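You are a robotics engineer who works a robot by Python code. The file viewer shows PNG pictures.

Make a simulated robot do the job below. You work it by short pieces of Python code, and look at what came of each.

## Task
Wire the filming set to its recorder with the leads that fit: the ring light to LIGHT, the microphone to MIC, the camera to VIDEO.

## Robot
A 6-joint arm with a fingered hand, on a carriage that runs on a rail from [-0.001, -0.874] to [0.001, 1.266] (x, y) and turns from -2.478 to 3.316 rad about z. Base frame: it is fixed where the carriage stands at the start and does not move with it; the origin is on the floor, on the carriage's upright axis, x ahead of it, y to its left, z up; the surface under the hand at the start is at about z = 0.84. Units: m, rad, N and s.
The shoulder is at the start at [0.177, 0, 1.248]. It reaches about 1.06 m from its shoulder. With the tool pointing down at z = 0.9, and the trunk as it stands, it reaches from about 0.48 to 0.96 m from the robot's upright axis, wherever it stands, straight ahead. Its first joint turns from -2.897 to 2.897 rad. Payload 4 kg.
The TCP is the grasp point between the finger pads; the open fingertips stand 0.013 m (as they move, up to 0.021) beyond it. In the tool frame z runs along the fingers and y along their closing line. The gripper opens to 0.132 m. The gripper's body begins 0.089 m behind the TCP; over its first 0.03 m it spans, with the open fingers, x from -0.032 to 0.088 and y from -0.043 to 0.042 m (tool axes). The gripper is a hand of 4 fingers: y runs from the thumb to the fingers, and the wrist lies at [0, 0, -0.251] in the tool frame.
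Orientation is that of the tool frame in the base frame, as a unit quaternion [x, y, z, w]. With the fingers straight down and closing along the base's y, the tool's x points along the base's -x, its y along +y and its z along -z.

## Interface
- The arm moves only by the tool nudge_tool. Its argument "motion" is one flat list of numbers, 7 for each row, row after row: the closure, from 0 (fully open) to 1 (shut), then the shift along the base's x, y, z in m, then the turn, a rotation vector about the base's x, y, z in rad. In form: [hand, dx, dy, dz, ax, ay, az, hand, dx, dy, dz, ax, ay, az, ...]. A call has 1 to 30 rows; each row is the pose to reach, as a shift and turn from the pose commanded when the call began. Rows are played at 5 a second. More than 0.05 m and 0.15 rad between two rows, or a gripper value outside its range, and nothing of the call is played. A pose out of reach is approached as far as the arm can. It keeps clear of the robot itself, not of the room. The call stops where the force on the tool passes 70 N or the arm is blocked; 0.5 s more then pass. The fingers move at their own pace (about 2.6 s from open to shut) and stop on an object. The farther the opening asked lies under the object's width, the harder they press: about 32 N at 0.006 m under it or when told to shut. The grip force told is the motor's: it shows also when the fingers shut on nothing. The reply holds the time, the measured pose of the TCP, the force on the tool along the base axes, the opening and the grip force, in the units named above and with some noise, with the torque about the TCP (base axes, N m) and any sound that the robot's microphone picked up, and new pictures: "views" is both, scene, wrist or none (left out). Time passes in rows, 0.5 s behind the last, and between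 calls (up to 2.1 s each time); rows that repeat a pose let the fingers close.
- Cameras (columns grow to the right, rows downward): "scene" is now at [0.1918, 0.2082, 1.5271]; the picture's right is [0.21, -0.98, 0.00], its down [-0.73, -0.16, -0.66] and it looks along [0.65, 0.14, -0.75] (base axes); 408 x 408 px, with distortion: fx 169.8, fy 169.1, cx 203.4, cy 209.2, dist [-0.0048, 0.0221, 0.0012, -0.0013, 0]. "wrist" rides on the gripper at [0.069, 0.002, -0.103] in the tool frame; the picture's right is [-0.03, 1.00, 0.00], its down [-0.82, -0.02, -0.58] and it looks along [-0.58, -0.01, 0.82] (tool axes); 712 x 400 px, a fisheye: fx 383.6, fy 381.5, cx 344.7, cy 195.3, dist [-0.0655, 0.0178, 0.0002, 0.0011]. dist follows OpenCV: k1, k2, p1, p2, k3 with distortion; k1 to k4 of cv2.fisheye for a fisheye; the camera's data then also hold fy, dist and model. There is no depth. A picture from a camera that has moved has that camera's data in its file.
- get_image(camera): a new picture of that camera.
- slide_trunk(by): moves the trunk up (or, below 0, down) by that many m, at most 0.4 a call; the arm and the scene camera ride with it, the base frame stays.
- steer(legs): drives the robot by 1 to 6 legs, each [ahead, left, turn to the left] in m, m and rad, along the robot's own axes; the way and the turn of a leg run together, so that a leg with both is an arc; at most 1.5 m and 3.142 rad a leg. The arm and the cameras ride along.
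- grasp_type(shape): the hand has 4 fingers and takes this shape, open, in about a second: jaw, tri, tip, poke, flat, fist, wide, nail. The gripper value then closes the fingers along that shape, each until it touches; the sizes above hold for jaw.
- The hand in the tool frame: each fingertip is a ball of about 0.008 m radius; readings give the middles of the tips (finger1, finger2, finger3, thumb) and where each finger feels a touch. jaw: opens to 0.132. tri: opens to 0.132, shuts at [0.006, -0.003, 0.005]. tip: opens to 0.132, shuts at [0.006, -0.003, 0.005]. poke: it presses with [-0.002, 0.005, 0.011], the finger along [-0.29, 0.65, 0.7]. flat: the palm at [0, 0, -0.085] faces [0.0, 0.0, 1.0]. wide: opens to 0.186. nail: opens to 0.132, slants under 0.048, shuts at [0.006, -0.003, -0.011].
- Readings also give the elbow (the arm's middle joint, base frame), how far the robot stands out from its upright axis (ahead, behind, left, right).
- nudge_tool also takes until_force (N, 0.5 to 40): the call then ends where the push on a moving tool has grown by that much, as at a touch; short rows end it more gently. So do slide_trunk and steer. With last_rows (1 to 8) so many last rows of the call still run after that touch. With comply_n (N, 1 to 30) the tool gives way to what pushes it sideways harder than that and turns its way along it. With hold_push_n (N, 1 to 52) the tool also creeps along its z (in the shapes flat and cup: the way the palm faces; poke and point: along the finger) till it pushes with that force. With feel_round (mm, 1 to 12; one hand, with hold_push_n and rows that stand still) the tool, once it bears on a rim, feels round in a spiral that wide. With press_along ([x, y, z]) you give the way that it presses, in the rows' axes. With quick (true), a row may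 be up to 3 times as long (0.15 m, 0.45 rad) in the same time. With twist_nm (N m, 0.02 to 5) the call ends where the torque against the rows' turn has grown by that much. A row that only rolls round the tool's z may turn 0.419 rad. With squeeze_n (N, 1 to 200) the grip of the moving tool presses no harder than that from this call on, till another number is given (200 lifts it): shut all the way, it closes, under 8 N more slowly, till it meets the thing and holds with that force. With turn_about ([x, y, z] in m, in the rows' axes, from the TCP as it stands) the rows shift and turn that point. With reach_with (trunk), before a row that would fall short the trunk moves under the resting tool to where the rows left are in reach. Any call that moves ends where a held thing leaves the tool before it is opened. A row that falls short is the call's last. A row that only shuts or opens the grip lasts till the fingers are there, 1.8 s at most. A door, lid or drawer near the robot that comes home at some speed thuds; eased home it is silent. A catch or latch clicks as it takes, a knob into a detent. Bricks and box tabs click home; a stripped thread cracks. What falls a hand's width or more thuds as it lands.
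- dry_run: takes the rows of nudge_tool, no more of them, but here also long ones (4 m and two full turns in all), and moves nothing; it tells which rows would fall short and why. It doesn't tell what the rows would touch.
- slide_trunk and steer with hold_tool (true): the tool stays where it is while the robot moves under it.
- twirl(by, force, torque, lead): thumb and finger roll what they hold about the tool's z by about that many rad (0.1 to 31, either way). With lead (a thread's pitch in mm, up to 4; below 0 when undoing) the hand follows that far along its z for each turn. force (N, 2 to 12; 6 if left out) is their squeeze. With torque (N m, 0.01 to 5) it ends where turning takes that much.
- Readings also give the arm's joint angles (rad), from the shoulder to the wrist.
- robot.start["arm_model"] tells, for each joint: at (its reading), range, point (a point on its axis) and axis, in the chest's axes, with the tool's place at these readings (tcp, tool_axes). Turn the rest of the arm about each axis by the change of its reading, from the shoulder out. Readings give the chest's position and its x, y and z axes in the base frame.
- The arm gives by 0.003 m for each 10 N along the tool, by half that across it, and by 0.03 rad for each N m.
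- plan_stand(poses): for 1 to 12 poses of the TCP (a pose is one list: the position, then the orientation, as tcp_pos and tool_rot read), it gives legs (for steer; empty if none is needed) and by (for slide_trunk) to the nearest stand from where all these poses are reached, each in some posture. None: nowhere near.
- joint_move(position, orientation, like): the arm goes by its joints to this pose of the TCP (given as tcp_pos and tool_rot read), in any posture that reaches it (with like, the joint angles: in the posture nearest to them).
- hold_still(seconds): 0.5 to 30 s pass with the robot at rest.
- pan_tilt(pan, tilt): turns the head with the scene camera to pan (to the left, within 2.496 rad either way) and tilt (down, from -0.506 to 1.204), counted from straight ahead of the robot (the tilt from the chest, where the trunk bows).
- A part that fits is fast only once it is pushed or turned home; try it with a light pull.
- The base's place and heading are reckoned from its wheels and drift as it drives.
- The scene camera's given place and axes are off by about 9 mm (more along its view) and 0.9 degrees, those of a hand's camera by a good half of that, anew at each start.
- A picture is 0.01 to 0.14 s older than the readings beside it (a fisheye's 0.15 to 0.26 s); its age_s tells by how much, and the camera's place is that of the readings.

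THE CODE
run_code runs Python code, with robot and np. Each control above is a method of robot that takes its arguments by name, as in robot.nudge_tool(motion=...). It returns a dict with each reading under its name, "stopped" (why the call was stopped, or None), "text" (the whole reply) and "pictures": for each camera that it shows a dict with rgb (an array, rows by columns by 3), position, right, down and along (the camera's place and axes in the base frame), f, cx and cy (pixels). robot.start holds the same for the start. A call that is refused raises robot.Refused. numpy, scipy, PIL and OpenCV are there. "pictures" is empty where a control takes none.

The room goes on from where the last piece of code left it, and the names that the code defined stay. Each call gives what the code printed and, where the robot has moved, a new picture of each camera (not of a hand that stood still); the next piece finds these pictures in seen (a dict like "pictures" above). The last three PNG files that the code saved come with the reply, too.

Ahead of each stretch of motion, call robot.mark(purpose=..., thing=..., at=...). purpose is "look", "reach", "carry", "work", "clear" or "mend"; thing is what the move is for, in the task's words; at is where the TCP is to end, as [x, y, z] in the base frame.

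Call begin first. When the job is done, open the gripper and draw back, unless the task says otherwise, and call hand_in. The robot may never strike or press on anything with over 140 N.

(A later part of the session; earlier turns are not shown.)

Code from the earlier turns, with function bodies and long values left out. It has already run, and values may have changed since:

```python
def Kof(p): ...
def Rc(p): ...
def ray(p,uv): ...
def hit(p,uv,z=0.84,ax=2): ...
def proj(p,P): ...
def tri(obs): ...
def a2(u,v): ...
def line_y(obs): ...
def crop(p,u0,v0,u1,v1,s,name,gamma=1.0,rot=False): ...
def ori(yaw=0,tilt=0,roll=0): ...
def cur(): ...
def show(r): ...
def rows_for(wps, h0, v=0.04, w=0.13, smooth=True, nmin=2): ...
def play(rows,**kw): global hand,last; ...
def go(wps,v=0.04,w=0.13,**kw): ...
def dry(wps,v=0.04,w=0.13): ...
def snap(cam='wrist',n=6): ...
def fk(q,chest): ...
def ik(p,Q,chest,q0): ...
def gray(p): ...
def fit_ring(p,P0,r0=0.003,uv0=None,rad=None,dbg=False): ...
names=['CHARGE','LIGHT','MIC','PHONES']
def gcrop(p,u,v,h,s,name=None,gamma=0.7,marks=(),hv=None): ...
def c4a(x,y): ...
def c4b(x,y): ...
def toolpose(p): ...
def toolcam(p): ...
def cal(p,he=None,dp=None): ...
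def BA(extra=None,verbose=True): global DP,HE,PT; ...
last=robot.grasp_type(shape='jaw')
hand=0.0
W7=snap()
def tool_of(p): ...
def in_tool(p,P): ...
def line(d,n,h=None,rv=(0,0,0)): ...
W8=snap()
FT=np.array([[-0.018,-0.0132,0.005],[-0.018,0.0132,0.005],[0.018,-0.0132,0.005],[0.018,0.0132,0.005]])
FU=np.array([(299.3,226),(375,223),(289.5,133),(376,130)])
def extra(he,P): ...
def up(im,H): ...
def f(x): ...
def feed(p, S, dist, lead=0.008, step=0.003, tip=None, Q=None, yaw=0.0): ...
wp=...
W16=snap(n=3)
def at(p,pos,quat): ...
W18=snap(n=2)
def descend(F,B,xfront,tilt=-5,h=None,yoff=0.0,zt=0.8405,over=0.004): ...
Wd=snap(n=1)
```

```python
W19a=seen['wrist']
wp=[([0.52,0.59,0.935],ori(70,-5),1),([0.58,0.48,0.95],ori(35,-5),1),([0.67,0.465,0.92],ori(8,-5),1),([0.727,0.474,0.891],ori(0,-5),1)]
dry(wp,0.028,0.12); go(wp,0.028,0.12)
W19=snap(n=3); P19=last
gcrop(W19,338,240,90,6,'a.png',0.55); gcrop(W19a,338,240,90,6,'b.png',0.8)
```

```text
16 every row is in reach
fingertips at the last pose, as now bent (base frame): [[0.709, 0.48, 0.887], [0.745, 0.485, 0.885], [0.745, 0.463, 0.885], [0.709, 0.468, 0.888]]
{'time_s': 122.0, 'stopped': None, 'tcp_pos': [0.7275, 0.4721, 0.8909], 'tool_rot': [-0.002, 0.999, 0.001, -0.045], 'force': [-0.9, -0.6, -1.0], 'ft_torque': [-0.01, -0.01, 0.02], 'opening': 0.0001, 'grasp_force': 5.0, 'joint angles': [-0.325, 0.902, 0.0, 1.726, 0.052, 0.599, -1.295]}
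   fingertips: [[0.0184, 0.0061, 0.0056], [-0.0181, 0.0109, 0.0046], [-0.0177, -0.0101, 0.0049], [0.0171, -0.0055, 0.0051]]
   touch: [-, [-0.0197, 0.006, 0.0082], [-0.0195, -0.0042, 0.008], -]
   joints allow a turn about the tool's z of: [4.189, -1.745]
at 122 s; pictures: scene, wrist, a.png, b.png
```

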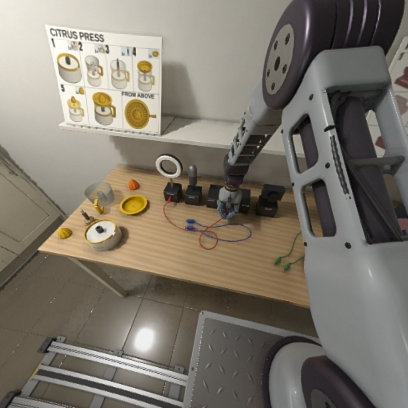

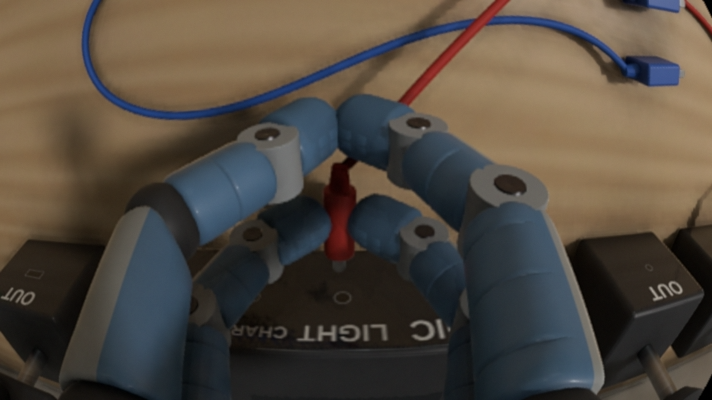

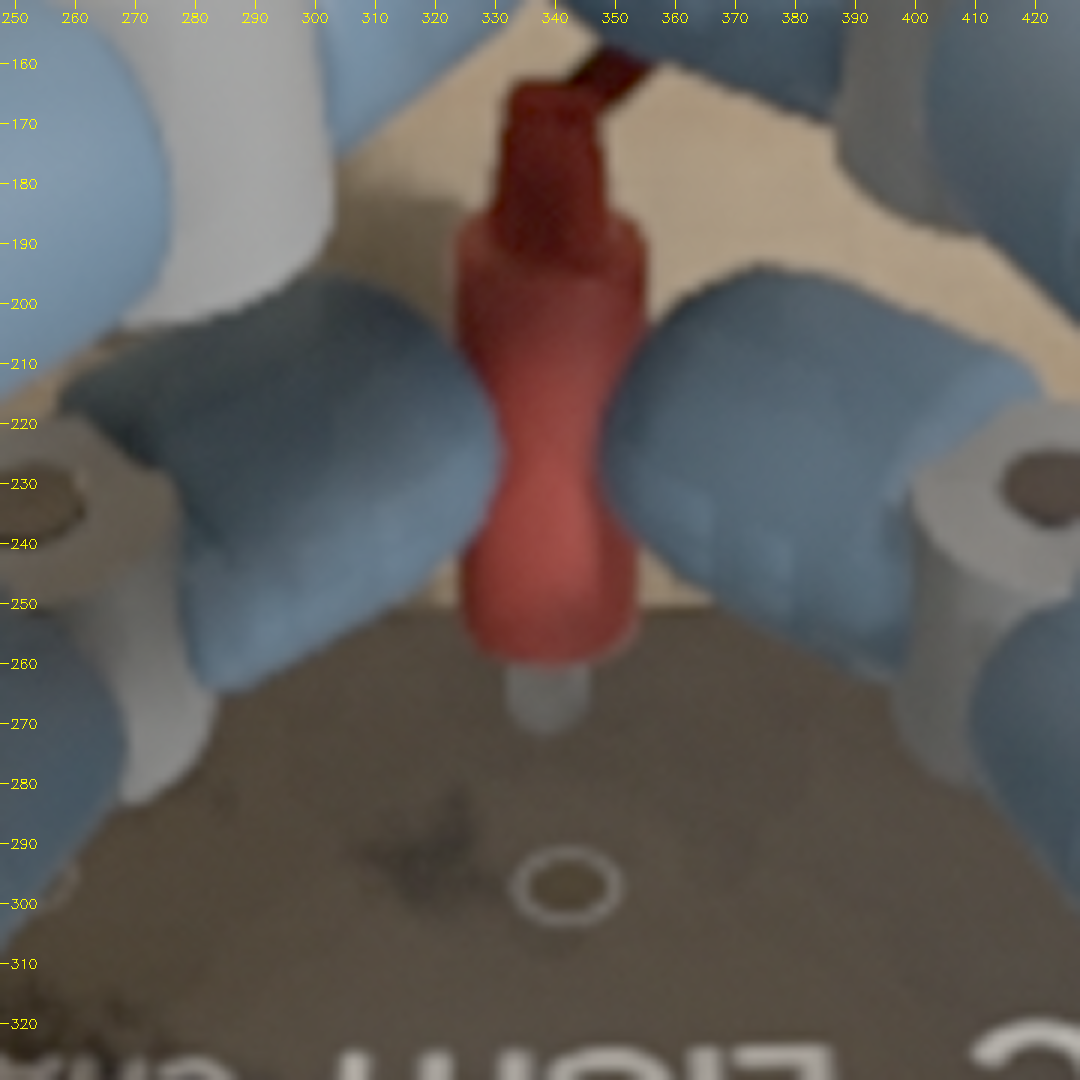

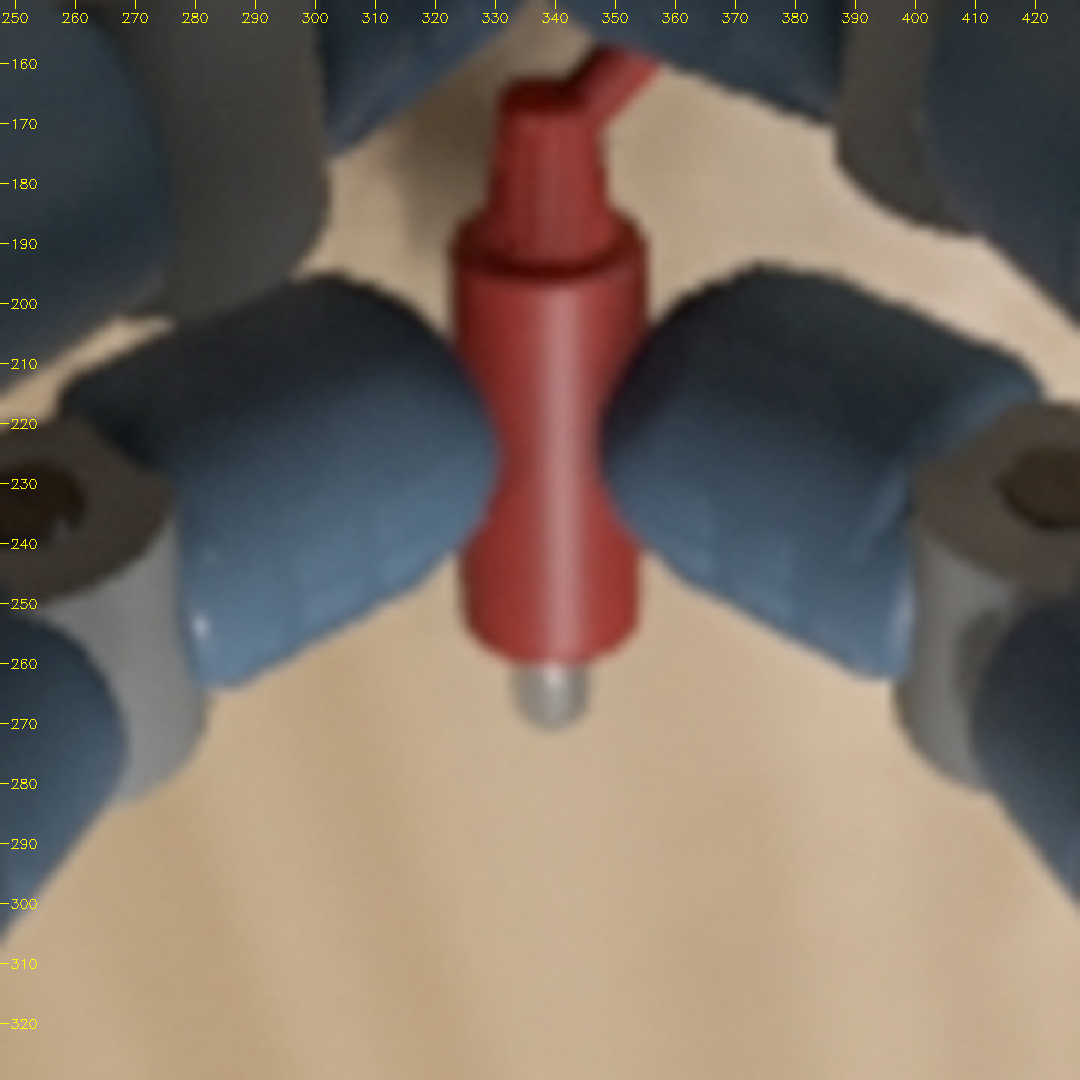

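```python
def extra(he,P):
    return [((proj(cal(toolcam(W8),he),FT)-FU)/[1.2,3]).ravel(),[(np.mean([P[k][2] for k in('Abfn','Abrn','Bbfn','Bbrn')])-0.8403)/0.0007],[(P['r1front'][2]-0.8456)/0.0005]]
BA(extra,verbose=False); print({k:PT[k] for k in names})
from scipy.ndimage import map_coordinates
def edge1(prof,x0,half=4):
    # subpixel place of steepest change near x0 in a 1-D colour profile
    g=np.linalg.norm(np.diff(prof,axis=0),axis=1); i0=int(round(x0-0.5)); lo=max(i0-half,1); i=lo+np.argmax(g[lo:i0+half+1])
    w=g[i-2:i+3]-g[i-2:i+3].min(); return (w*np.arange(i-2,i+3)).sum()/w.sum()+0.5
def widths(p,vs,uc,hw):
    im=np.asarray(p['rgb'],float); out=[]
    for v in vs:
        pr=im[v-1:v+2].mean(0); l=edge1(pr,uc-hw,3); r_=edge1(pr,uc+hw,3); out.append((v,(l+r_)/2,r_-l))
    return np.array(out)
def diam(p,w,z):
    c=cal(p); out=[]
    for v,u,wd in w:
        P=hit(c,(u,v),z); a=np.arccos(ray(c,(u-wd/2,v))@ray(c,(u+wd/2,v))); out.append(2*np.sin(a/2)*np.linalg.norm(P-c['position']))
    return np.array(out)*1000
for nm,p,vs,uc,hw in [('W8',W8,range(200,245,8),342,15.5),('W16',W16,range(148,192,8),334.5,13.5),('W18',W18,range(166,208,8),339.5,13.3),('W7',W7,range(160,204,8),338,14)]:
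    print(nm,diam(p,widths(p,vs,uc,hw),0.8456).round(2))
for p in(W19a,W19): print(widths(p,[192,195,198,245,247,249],339,15.5))
c=cal(at(W19,P19['tcp_pos'],P19['tool_rot']))
g=np.asarray(W19['rgb'],float)
for u in (318,321,357,361): v=edge1(g[:,u],250.5,3); print(u,v,hit(c,(u,v),0.840))
uv19,rr=fit_ring(c,hit(c,(342,297),0.789,0),0.0035,(342,297),dbg=True); print([hit(c,uv19,x,0) for x in(0.788,0.790,0.792)])
```

```text
HE [-0.0022  0.0026  0.0045  0.0074  0.0014  0.0011] sd [0.0005 0.0005 0.0006 0.0027 0.0032 0.0023] rms 0.7189516836116508
{'CHARGE': array([0.7881, 0.4321, 0.8781]), 'LIGHT': array([0.7882, 0.473 , 0.8781]), 'MIC': array([0.7883, 0.5138, 0.8781]), 'PHONES': array([0.7885, 0.5546, 0.8781])}
W8 [11.68 11.67 11.69 11.73 11.73 11.59]
W16 [11.87 11.79 11.82 11.91 11.85 11.7 ]
W18 [11.61 11.71 11.66 11.6  11.67 11.59]
W7 [11.8  11.71 11.73 11.76 11.56 11.59]
[[192.     338.823   33.5996]
 [195.     338.8858  33.475 ]
 [198.     338.8816  33.4563]
 [245.     338.9775  30.4751]
 [247.     339.0915  30.3232]
 [249.     339.1318  30.0812]]
[[192.     339.4795  32.6485]
 [195.     339.5145  32.5191]
 [198.     339.5008  32.3508]
 [245.     338.7861  30.4361]
 [247.     338.843   30.3734]
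 [249.     338.7606  30.1439]]
318 247.560292510865 [0.7889 0.4606 0.84  ]
321 250.49317457384342 [0.7908 0.462  0.84  ]
357 250.37180125316107 [0.791  0.4805 0.84  ]
361 250.33688566250277 [0.7911 0.4825 0.84  ]
[342.1408 297.2913   3.4302   1.0684] (array([27.4552,  0.109 , -0.011 , 23.9362,  2.9907, -5.338 ]), np.float64(1.5369190030551234))
[array([0.788 , 0.4731, 0.8774]), array([0.79  , 0.4731, 0.8754]), array([0.792 , 0.473 , 0.8734])]
at 122 s; pictures: none, as the robot has not moved
```

```python
def approach(tip,S,gap,yaw=0.0,tilt=-5,n=4):
    p,Q=cur(); Qn=ori(yaw,tilt); G=np.array(S)-[gap,0,0]-Qn.apply(tip); d=G-p; rv=(Qn*Q.inv()).as_rotvec(); print('G',G,'d',d,'rv',rv)
    f=np.sin(np.linspace(0,1,n+1)[1:]*np.pi/2)
    return np.array([[hand,d[0]*f[i],*(d[1:]*min(1,(i+1)/2)),*(rv*min(1,(i+1)/2))] for i in range(n)])
T=cal(toolcam(W19)); print(hit(T,(339.5,195),0.011),hit(T,(338.8,247),0.0099),hit(T,(338.6,268),0.009))
robot.mark(purpose='work',thing='red plug into LIGHT',at=[0.756,0.471,0.889])
TIP=np.array([-0.0445,0.0002,0.009])
play(approach(TIP,[0.7893,0.4731,0.8761],0.004,yaw=2.0))
W20=snap(n=3); P20=last
gcrop(W20,338,260,45,12,'a.png',0.5)
```

```text
[-0.0094  0.0011  0.011 ] [-0.0331  0.0002  0.0099] [-0.0439 -0.0002  0.009 ]
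G [0.7418 0.4714 0.8889] d [ 0.0143 -0.0007 -0.002 ] rv [-0.0021 -0.0028  0.031 ]
{'time_s': 123.1, 'stopped': None, 'tcp_pos': [0.7426, 0.4723, 0.8896], 'tool_rot': [-0.016, 0.999, 0.001, -0.043], 'force': [-1.0, -0.2, 0.4], 'ft_torque': [-0.02, -0.02, -0.02], 'opening': 0.0001, 'grasp_force': 5.4, 'joint angles': [-0.318, 0.925, 0.0, 1.677, 0.045, 0.621, -1.325]}
   fingertips: [[0.0184, 0.0061, 0.0056], [-0.0181, 0.0109, 0.0046], [-0.0177, -0.0101, 0.0049], [0.0171, -0.0055, 0.0051]]
   touch: [-, [-0.0189, 0.0057, 0.0082], [-0.0186, -0.0051, 0.0076], -]
   joints allow a turn about the tool's z of: [4.189, -1.571]
at 124 s; pictures: scene, wrist, a.png
```

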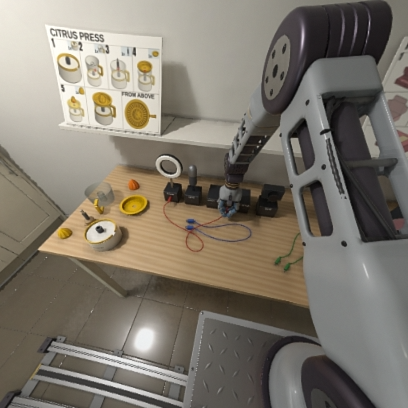

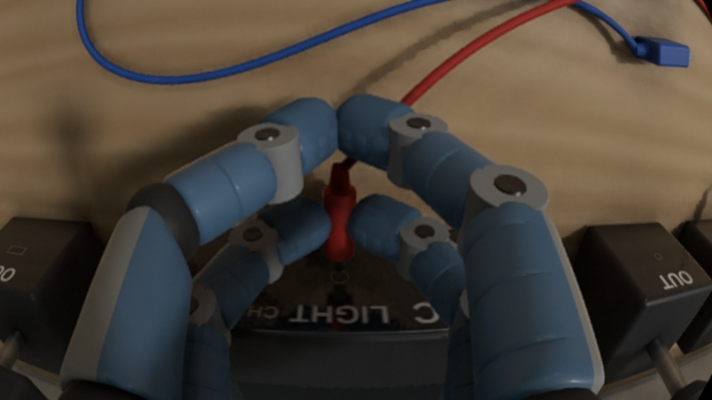

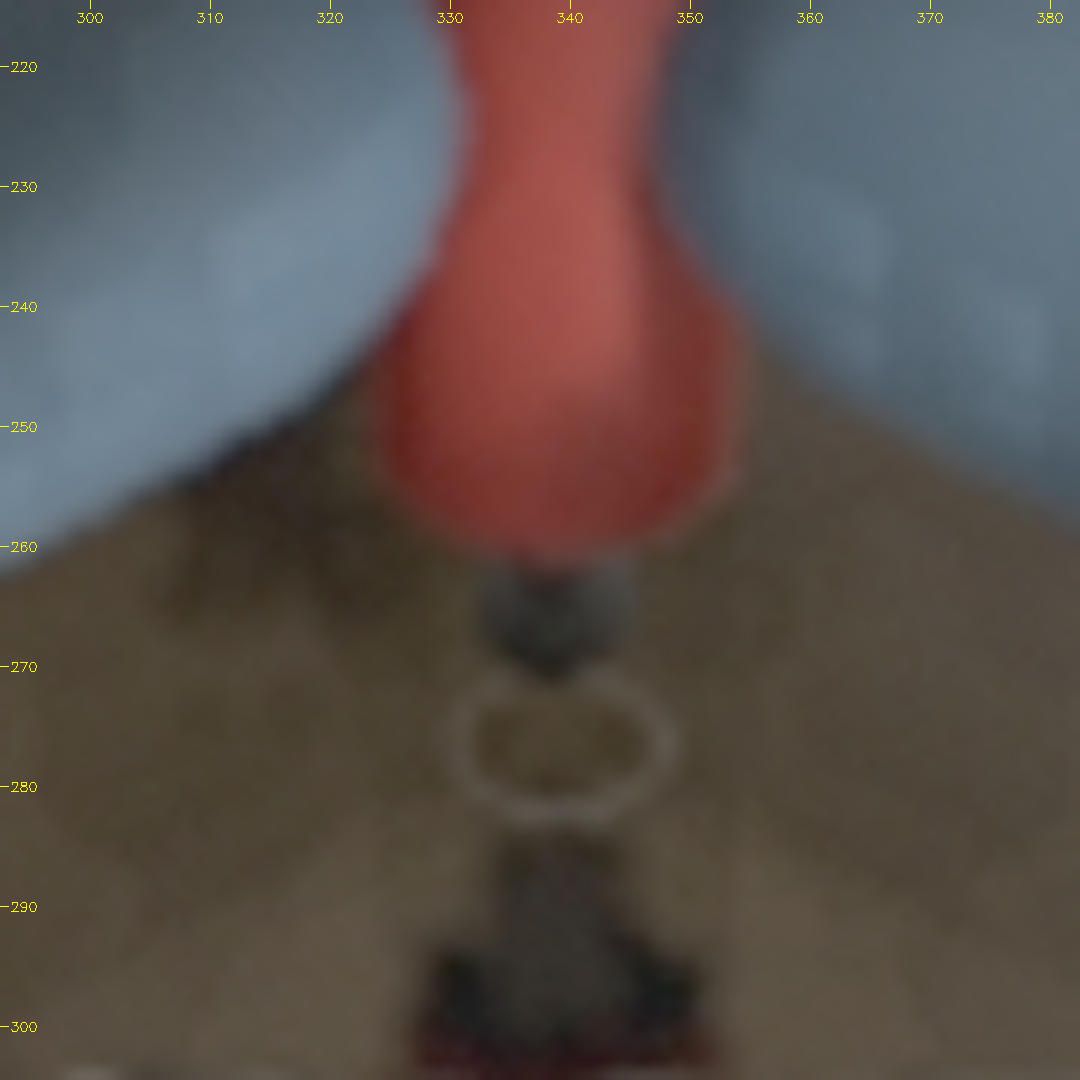

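```python
play([[1,0,0,0,0,0,0]]*8,hold_push_n=4,press_along=[1,0,0])
W21=snap(n=3)
gcrop(W21,338,230,75,7,'a.png',0.5)
```

```text
{'time_s': 125.4, 'stopped': None, 'tcp_pos': [0.7496, 0.4719, 0.889], 'tool_rot': [-0.016, 0.999, 0.001, -0.044], 'force': [-3.2, 0.6, 0.5], 'ft_torque': [0.02, 0.02, 0.01], 'opening': 0.0001, 'grasp_force': 5.5, 'joint angles': [-0.314, 0.935, 0.0, 1.655, 0.044, 0.635, -1.326]}
   mean force: [-1.05, 0.02, -0.15]
   fingertips: [[0.0184, 0.0061, 0.0056], [-0.0181, 0.0109, 0.0046], [-0.0177, -0.0101, 0.0049], [0.0171, -0.0055, 0.0051]]
   touch: [-, [-0.0197, 0.0059, 0.008], [-0.0187, -0.0045, 0.0082], -]
   joints allow a turn about the tool's z of: [4.189, -1.571]
at 125 s; pictures: scene, wrist, a.png
```

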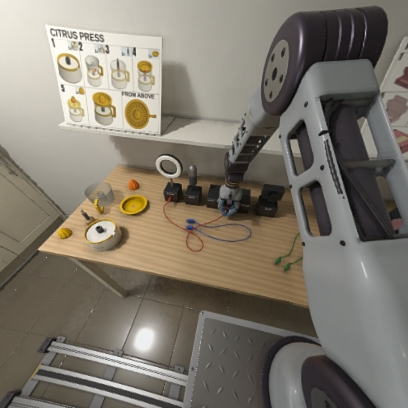

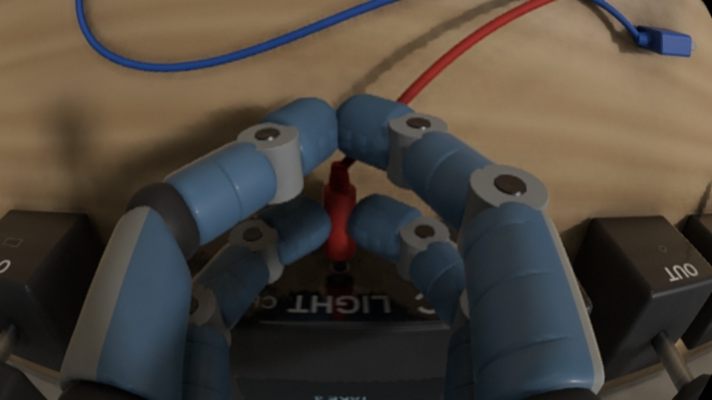

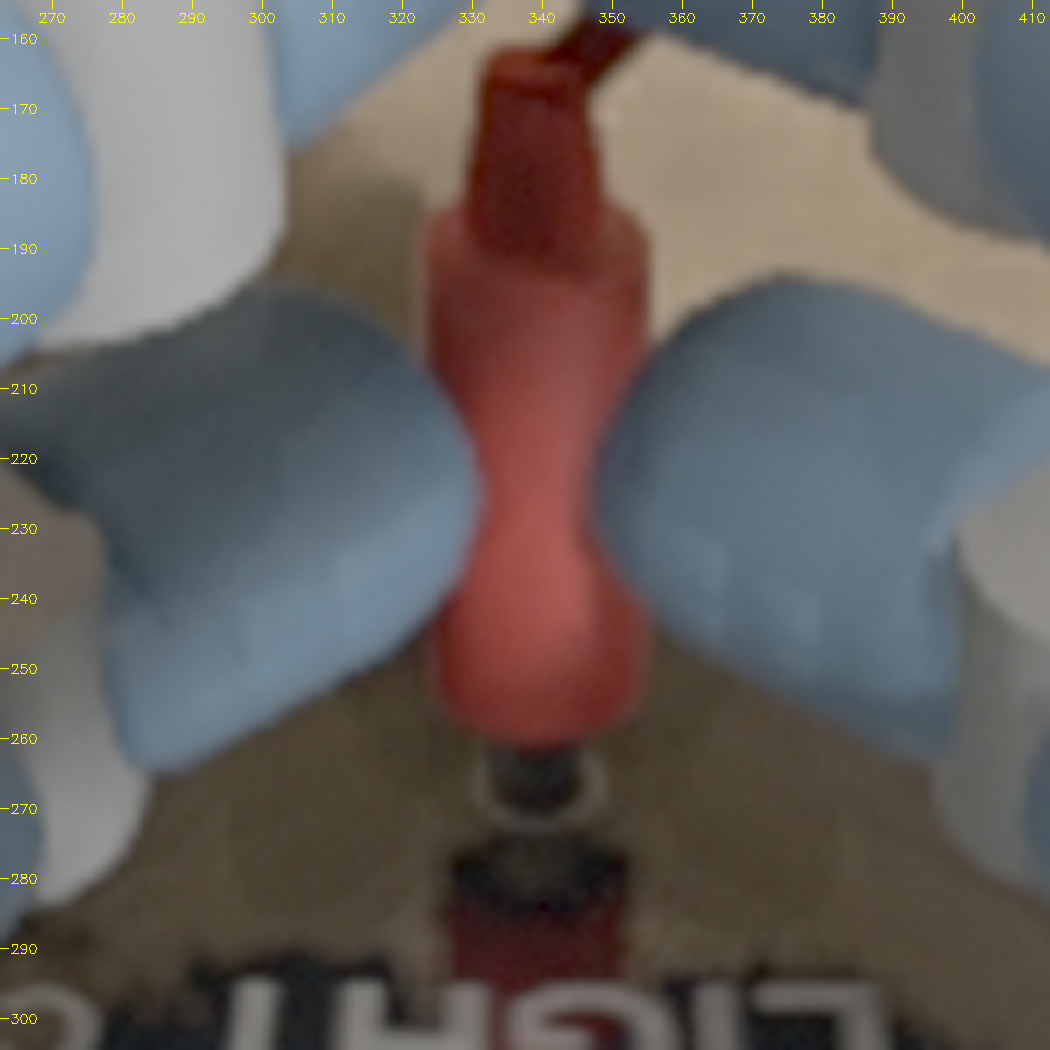

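```python
play(line([0.009,0,0],9),until_force=10)
W22=snap(n=2)
gcrop(W22,338,230,75,7,'a.png',0.5)
```

```text
{'time_s': 127.7, 'stopped': None, 'tcp_pos': [0.759, 0.4721, 0.8895], 'tool_rot': [-0.016, 0.999, 0.001, -0.043], 'force': [0.2, 0.3, 0.7], 'ft_torque': [0.03, -0.03, 0.02], 'opening': 0.0001, 'grasp_force': 16.9, 'joint angles': [-0.311, 0.948, 0.0, 1.62, 0.042, 0.656, -1.328]}
   fingertips: [[0.0184, 0.0061, 0.0056], [-0.018, 0.0057, 0.0023], [-0.018, -0.0035, 0.0027], [0.018, -0.0029, 0.0051]]
   joints allow a turn about the tool's z of: [4.189, -1.571]
at 128 s; pictures: scene, wrist, a.png
```

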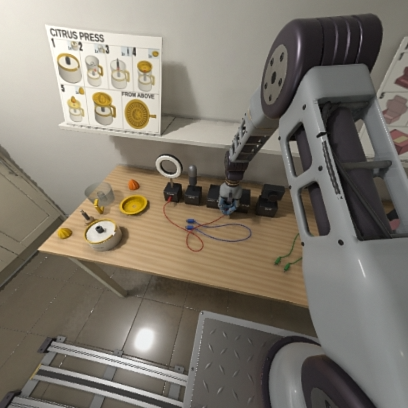

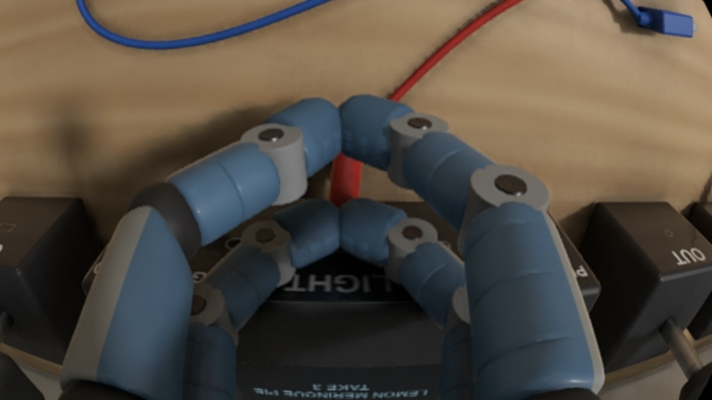

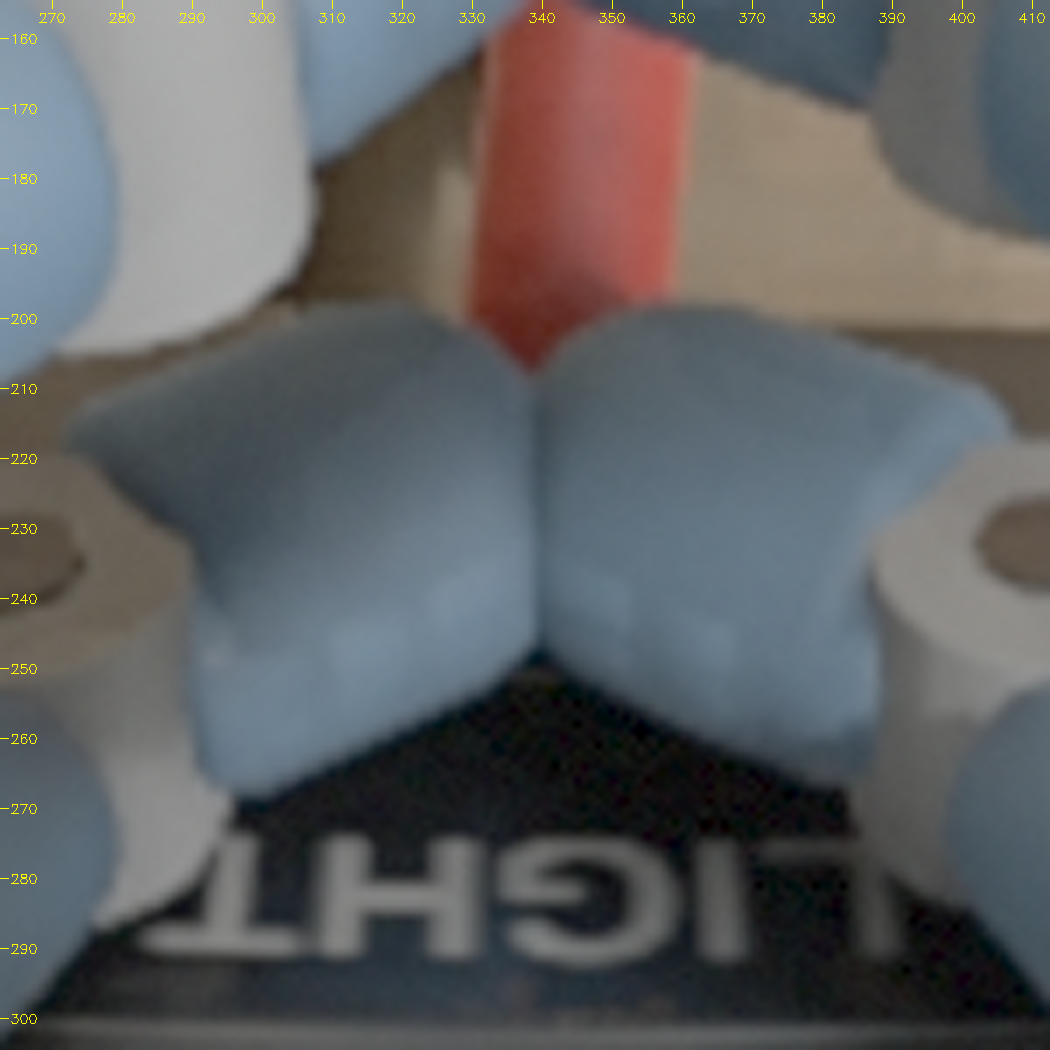

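```python
robot.mark(purpose='mend',thing='red lead, plug for LIGHT',at=[0.735,0.472,0.90])
play([[0.79,-0.003,0,0.002,0,0,0],[0.79,-0.010,0,0.005,0,0,0],[0.79,-0.018,0,0.008,0,0,0],[0.79,-0.022,0,0.01,0,0,0]])
W23=snap(n=3); P23=last
gcrop(W23,338,200,100,6,'a.png',0.6)
S23=snap('scene',3);gcrop(S23,215,220,45,12,'b.png',0.8)
```

```text
{'time_s': 129.3, 'stopped': None, 'tcp_pos': [0.7385, 0.4726, 0.8997], 'tool_rot': [-0.016, 0.999, 0.0, -0.042], 'force': [0.4, -0.2, -0.5], 'ft_torque': [0.0, 0.01, 0.01], 'opening': 0.0281, 'grasp_force': 0.0, 'joint angles': [-0.321, 0.899, 0.0, 1.698, 0.045, 0.625, -1.321]}
   fingertips: [[0.0179, 0.0216, 0.0058], [-0.0184, 0.0219, 0.0053], [-0.0185, -0.022, 0.0053], [0.0184, -0.0213, 0.005]]
   joints allow a turn about the tool's z of: [4.189, -1.571]
at 129 s; pictures: scene, wrist, a.png, b.png
```

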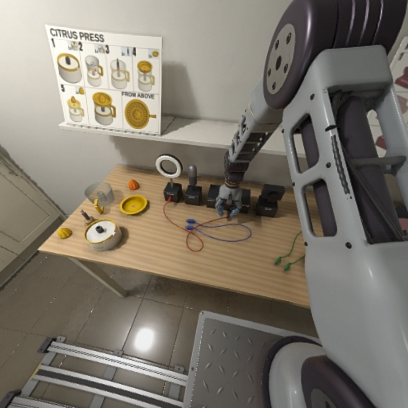

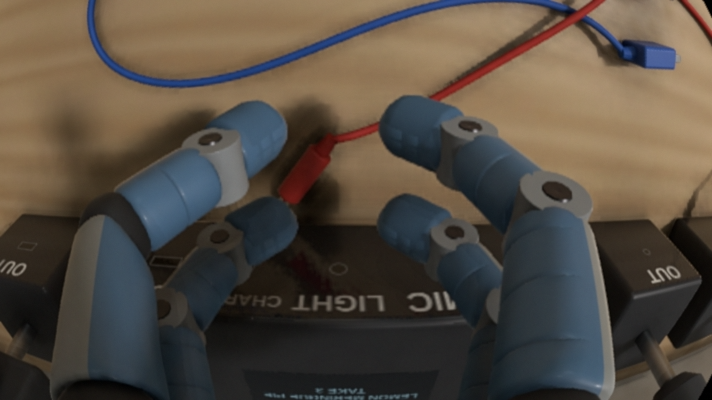

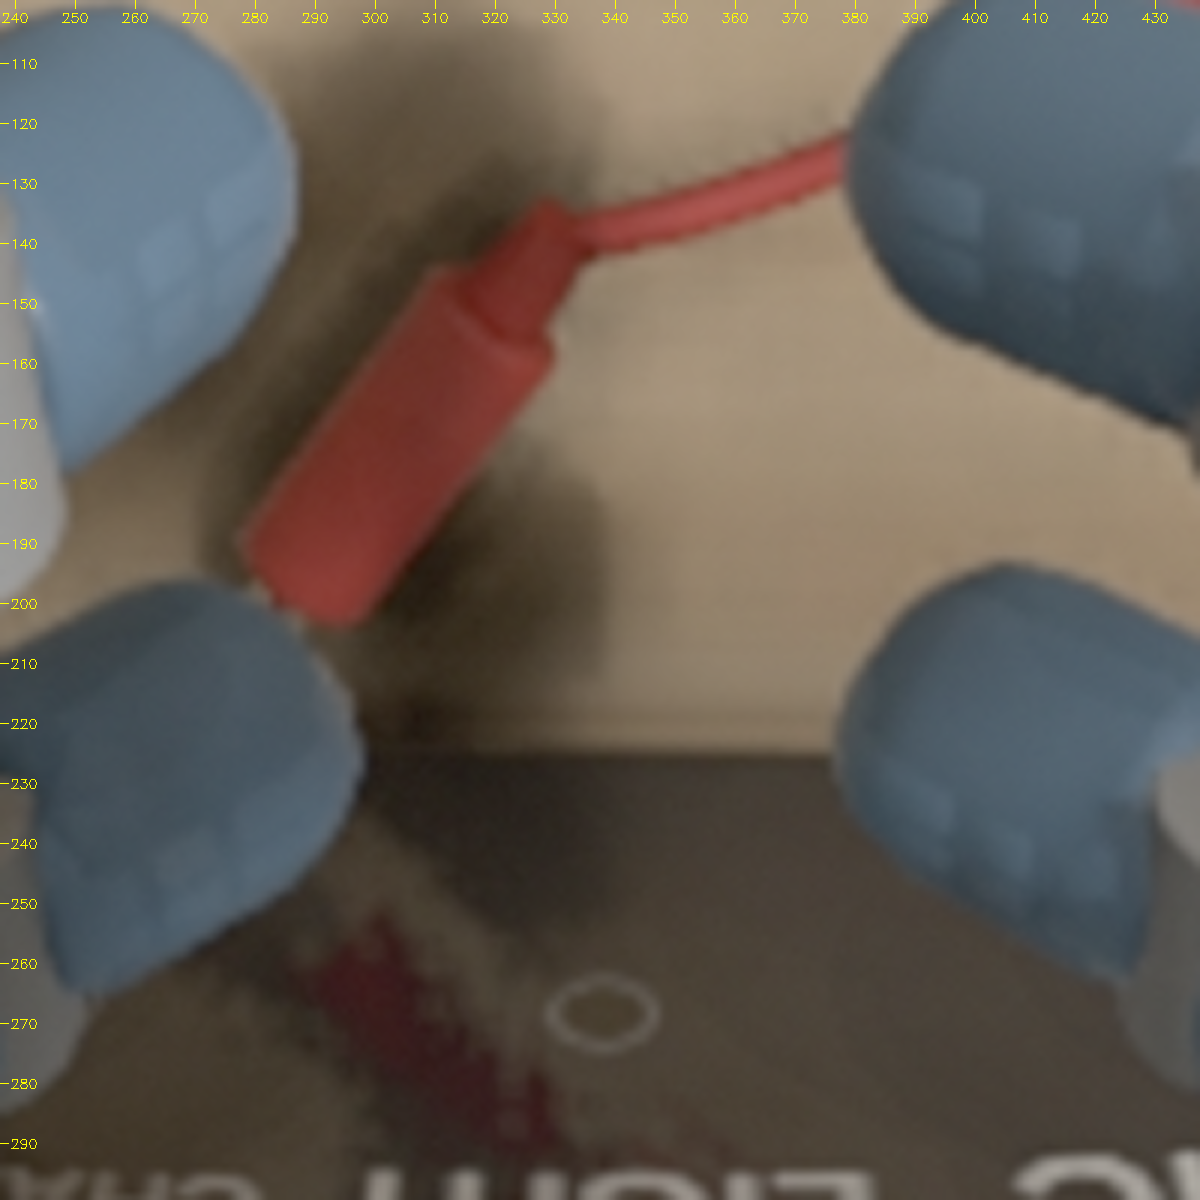

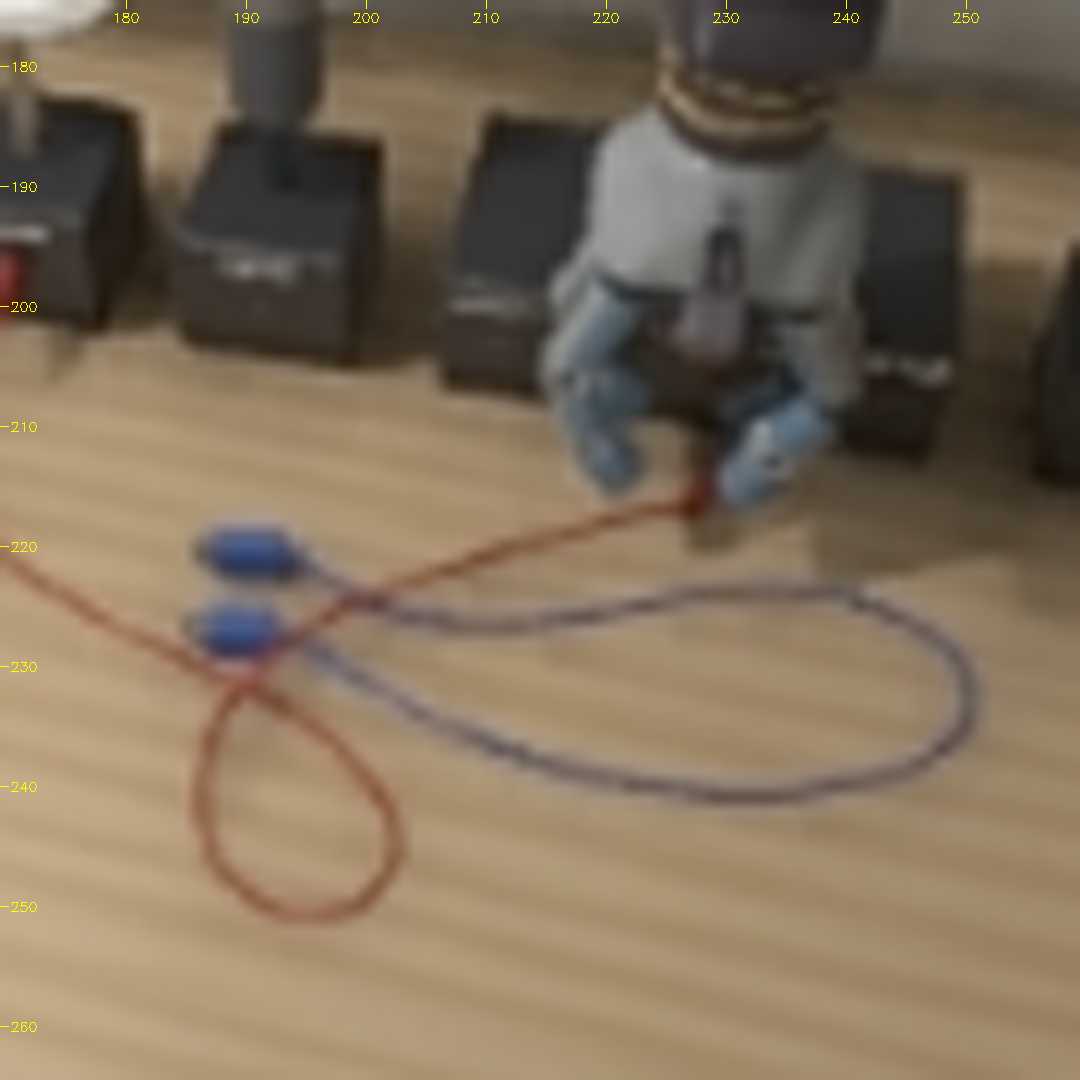

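```python
c=cal(at(W23,P23['tcp_pos'],P23['tool_rot']))
F=hit(c,(287.5,195.5),0.8456);B=hit(c,(320,150.5),0.8456);E=hit(c,(332,137),0.8456);print(F,B,E,np.linalg.norm(F-B),np.degrees(np.arctan2(*(F-B)[1::-1])))
print('cord',hit(c,np.array([(355,134),(378,125),(440,96),(520,54)]),0.842))
print('edge',hit(c,(350,225.3),0.840), 'ring',hit(c,(337.8,268.5),0.7893,0))
```

```text
[0.7719 0.4486 0.8456] [0.7482 0.4647 0.8456] [0.7416 0.4701 0.8456] 0.028649039540838618 -34.318848307632706
cord [[0.7414 0.4804 0.842 ]
 [0.7369 0.4906 0.842 ]
 [0.7219 0.5178 0.842 ]
 [0.698  0.555  0.842 ]]
edge [0.7927 0.4791 0.84  ] ring [0.7893 0.4733 0.8784]
at 129 s; pictures: none, as the robot has not moved
```

```python
ax=(F-B)/np.linalg.norm(F-B); pin=F-0.017*ax
Qn=ori(-10,-3); G=pin-Qn.apply([-0.018,0,-0.014]); print(G)
robot.mark(purpose='mend',thing='red lead, plug for LIGHT',at=[G[0],G[1],0.835])
last=robot.grasp_type(shape='nail'); hand=0.0
rows=rows_for([([G[0],G[1],0.872],Qn,0.78),([G[0],G[1],0.852],Qn,0.78)],0.0,v=0.0045)
rows[:,0]=np.minimum(0.78,np.arange(1,len(rows)+1)*0.1); print(len(rows))
play(rows)
W24=snap(n=2); P24=last
gcrop(W24,338,200,100,6,'a.png',0.6)
```

```text
[0.7394 0.4614 0.8326]
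14
{'time_s': 133.5, 'stopped': None, 'tcp_pos': [0.7377, 0.4618, 0.8525], 'tool_rot': [0.087, 0.996, 0.0, -0.025], 'force': [-0.9, 0.0, 0.5], 'ft_torque': [0.0, -0.03, 0.03], 'opening': 0.0298, 'grasp_force': 0.1, 'joint angles': [-0.305, 0.974, 0.0, 1.716, 0.044, 0.499, -1.131]}
   fingertips: [[0.0185, 0.0232, -0.0099], [-0.0181, 0.0223, -0.0102], [-0.0183, -0.0229, -0.0096], [0.0177, -0.0223, -0.0114]]
   joints allow a turn about the tool's z of: [4.014, -1.745]
at 133 s; pictures: scene, wrist, a.png
```

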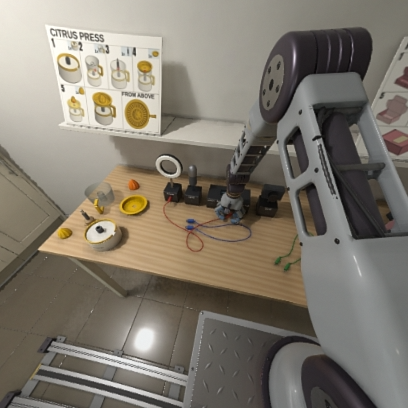

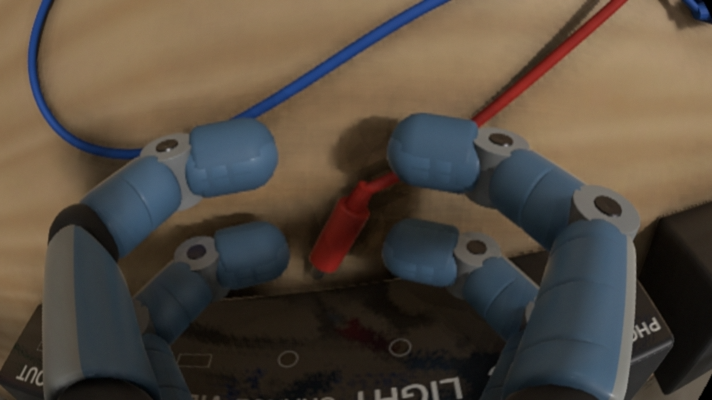

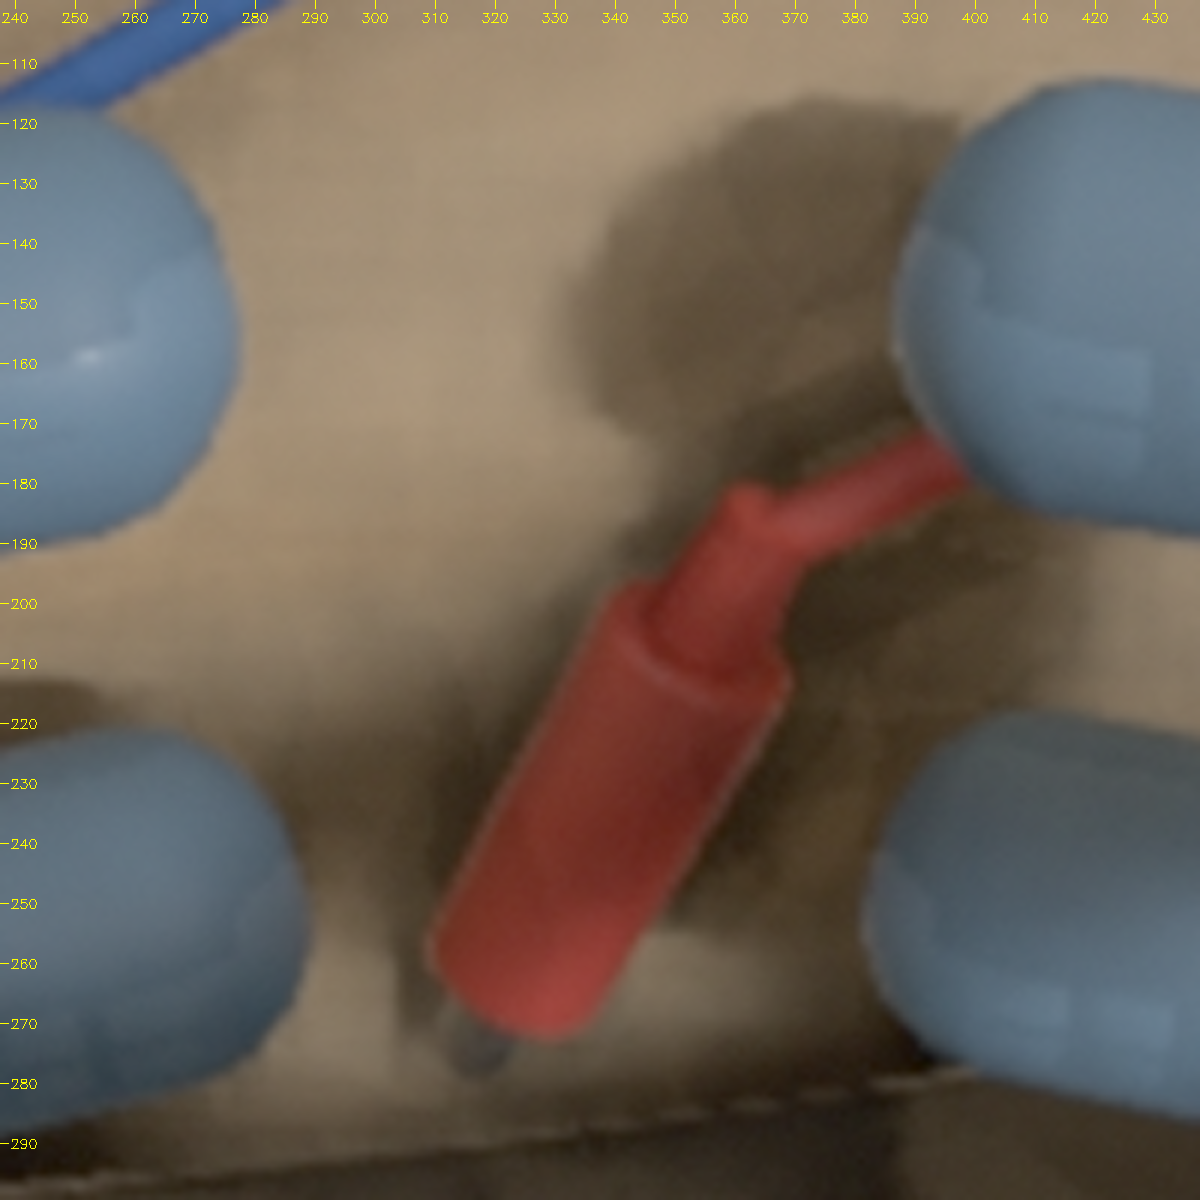

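```python
c=cal(at(W24,P24['tcp_pos'],P24['tool_rot']))
F=hit(c,(323,261),0.8456);B=hit(c,(354,207),0.8456);print(F,B,np.linalg.norm(F-B),np.degrees(np.arctan2(*(F-B)[1::-1])),hit(c,(330,288.5),0.84))
ax=(F-B)/np.linalg.norm(F-B); pin=F-0.0165*ax
p,Q=cur(); G=pin-Q.apply([-0.018,0,-0.008]); d=G-p; print(G,d)
play([[0.78,d[0]*min(1,(i+1)/2),d[1]*min(1,(i+1)/2),z,0,0,0] for i,z in enumerate([-0.004,-0.007,-0.009,-0.011,-0.013,-0.015,-0.017,-0.019])],until_force=3)
Wd=snap(n=2); gcrop(Wd,338,220,100,6,'a.png',0.6)
```

```text
[0.7718 0.4498 0.8456] [0.7496 0.4659 0.8456] 0.027467223332797264 -35.810563208289174 [0.7929 0.4476 0.84  ]
[0.7403 0.4626 0.8385] [ 0.0026  0.0008 -0.014 ]
{'time_s': 135.4, 'stopped': "stopped in row 7: the force on the tool changed by as much as was asked; the commanded pose now lies on the row's line, as far along as the tool got", 'tcp_pos': [0.7407, 0.4629, 0.8381], 'tool_rot': [0.087, 0.996, 0.0, -0.025], 'force': [0.4, -0.4, 0.8], 'ft_torque': [-0.04, -0.04, -0.01], 'opening': 0.0298, 'grasp_force': 0.1, 'joint angles': [-0.305, 1.004, 0.0, 1.696, 0.044, 0.487, -1.131]}
   fingertips: [[0.0185, 0.0232, -0.0099], [-0.0181, 0.0236, -0.0113], [-0.0181, -0.023, -0.0102], [0.0177, -0.0223, -0.0114]]
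   touch: [-, [-0.0229, 0.0185, -0.0029], -, -]
   joints allow a turn about the tool's z of: [4.014, -1.745]
   stopped in row 7: the force on the tool changed by as much as was asked; the commanded pose now lies on the row's line, as far along as the tool got
at 135 s; pictures: scene, wrist, a.png
```

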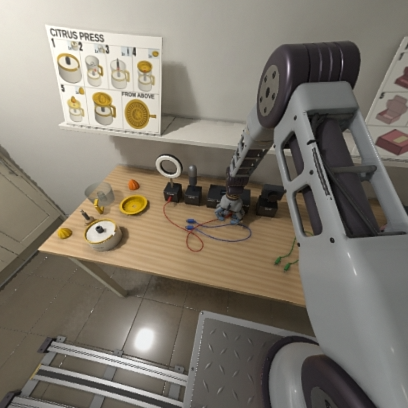

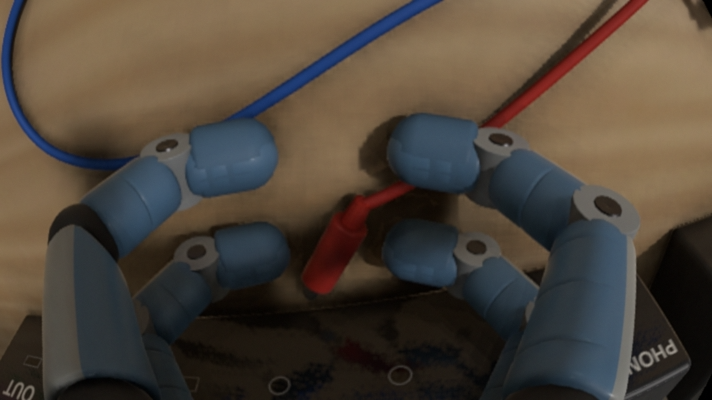

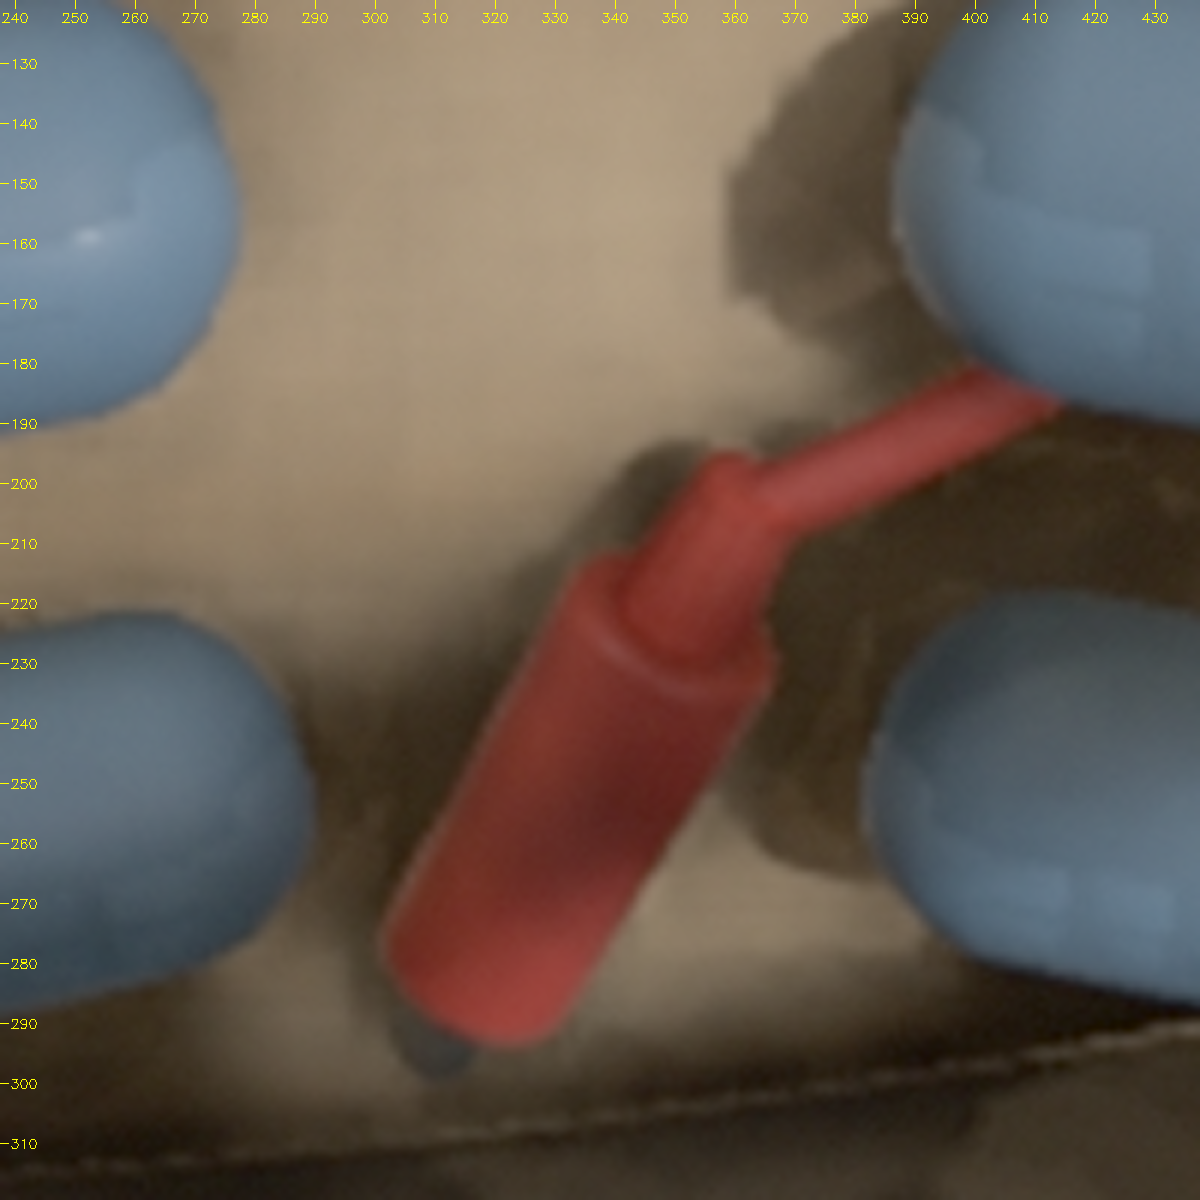

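```python
play([[1,0,0,0,0,0,0]]*3,hold_push_n=3,squeeze_n=8)
Wd=snap(n=2); gcrop(Wd,338,220,100,6,'a.png',0.6)
```

```text
{'time_s': 137.7, 'stopped': None, 'tcp_pos': [0.7404, 0.4627, 0.8361], 'tool_rot': [0.087, 0.996, 0.0, -0.025], 'force': [0.7, 0.4, 1.6], 'ft_torque': [-0.03, -0.03, -0.04], 'opening': 0.0025, 'grasp_force': 7.9, 'joint angles': [-0.305, 1.007, 0.0, 1.695, 0.044, 0.485, -1.131]}
   mean force: [-0.17, -0.43, 1.14]
   fingertips: [[0.0175, 0.0038, -0.0114], [-0.0183, 0.0122, -0.0118], [-0.018, -0.012, -0.0124], [0.0174, -0.0078, -0.0107]]
   touch: [-, [-0.0174, 0.0071, -0.01], [-0.0201, -0.0069, -0.0099], -]
   joints allow a turn about the tool's z of: [4.014, -1.745]
at 138 s; pictures: scene, wrist, a.png
```

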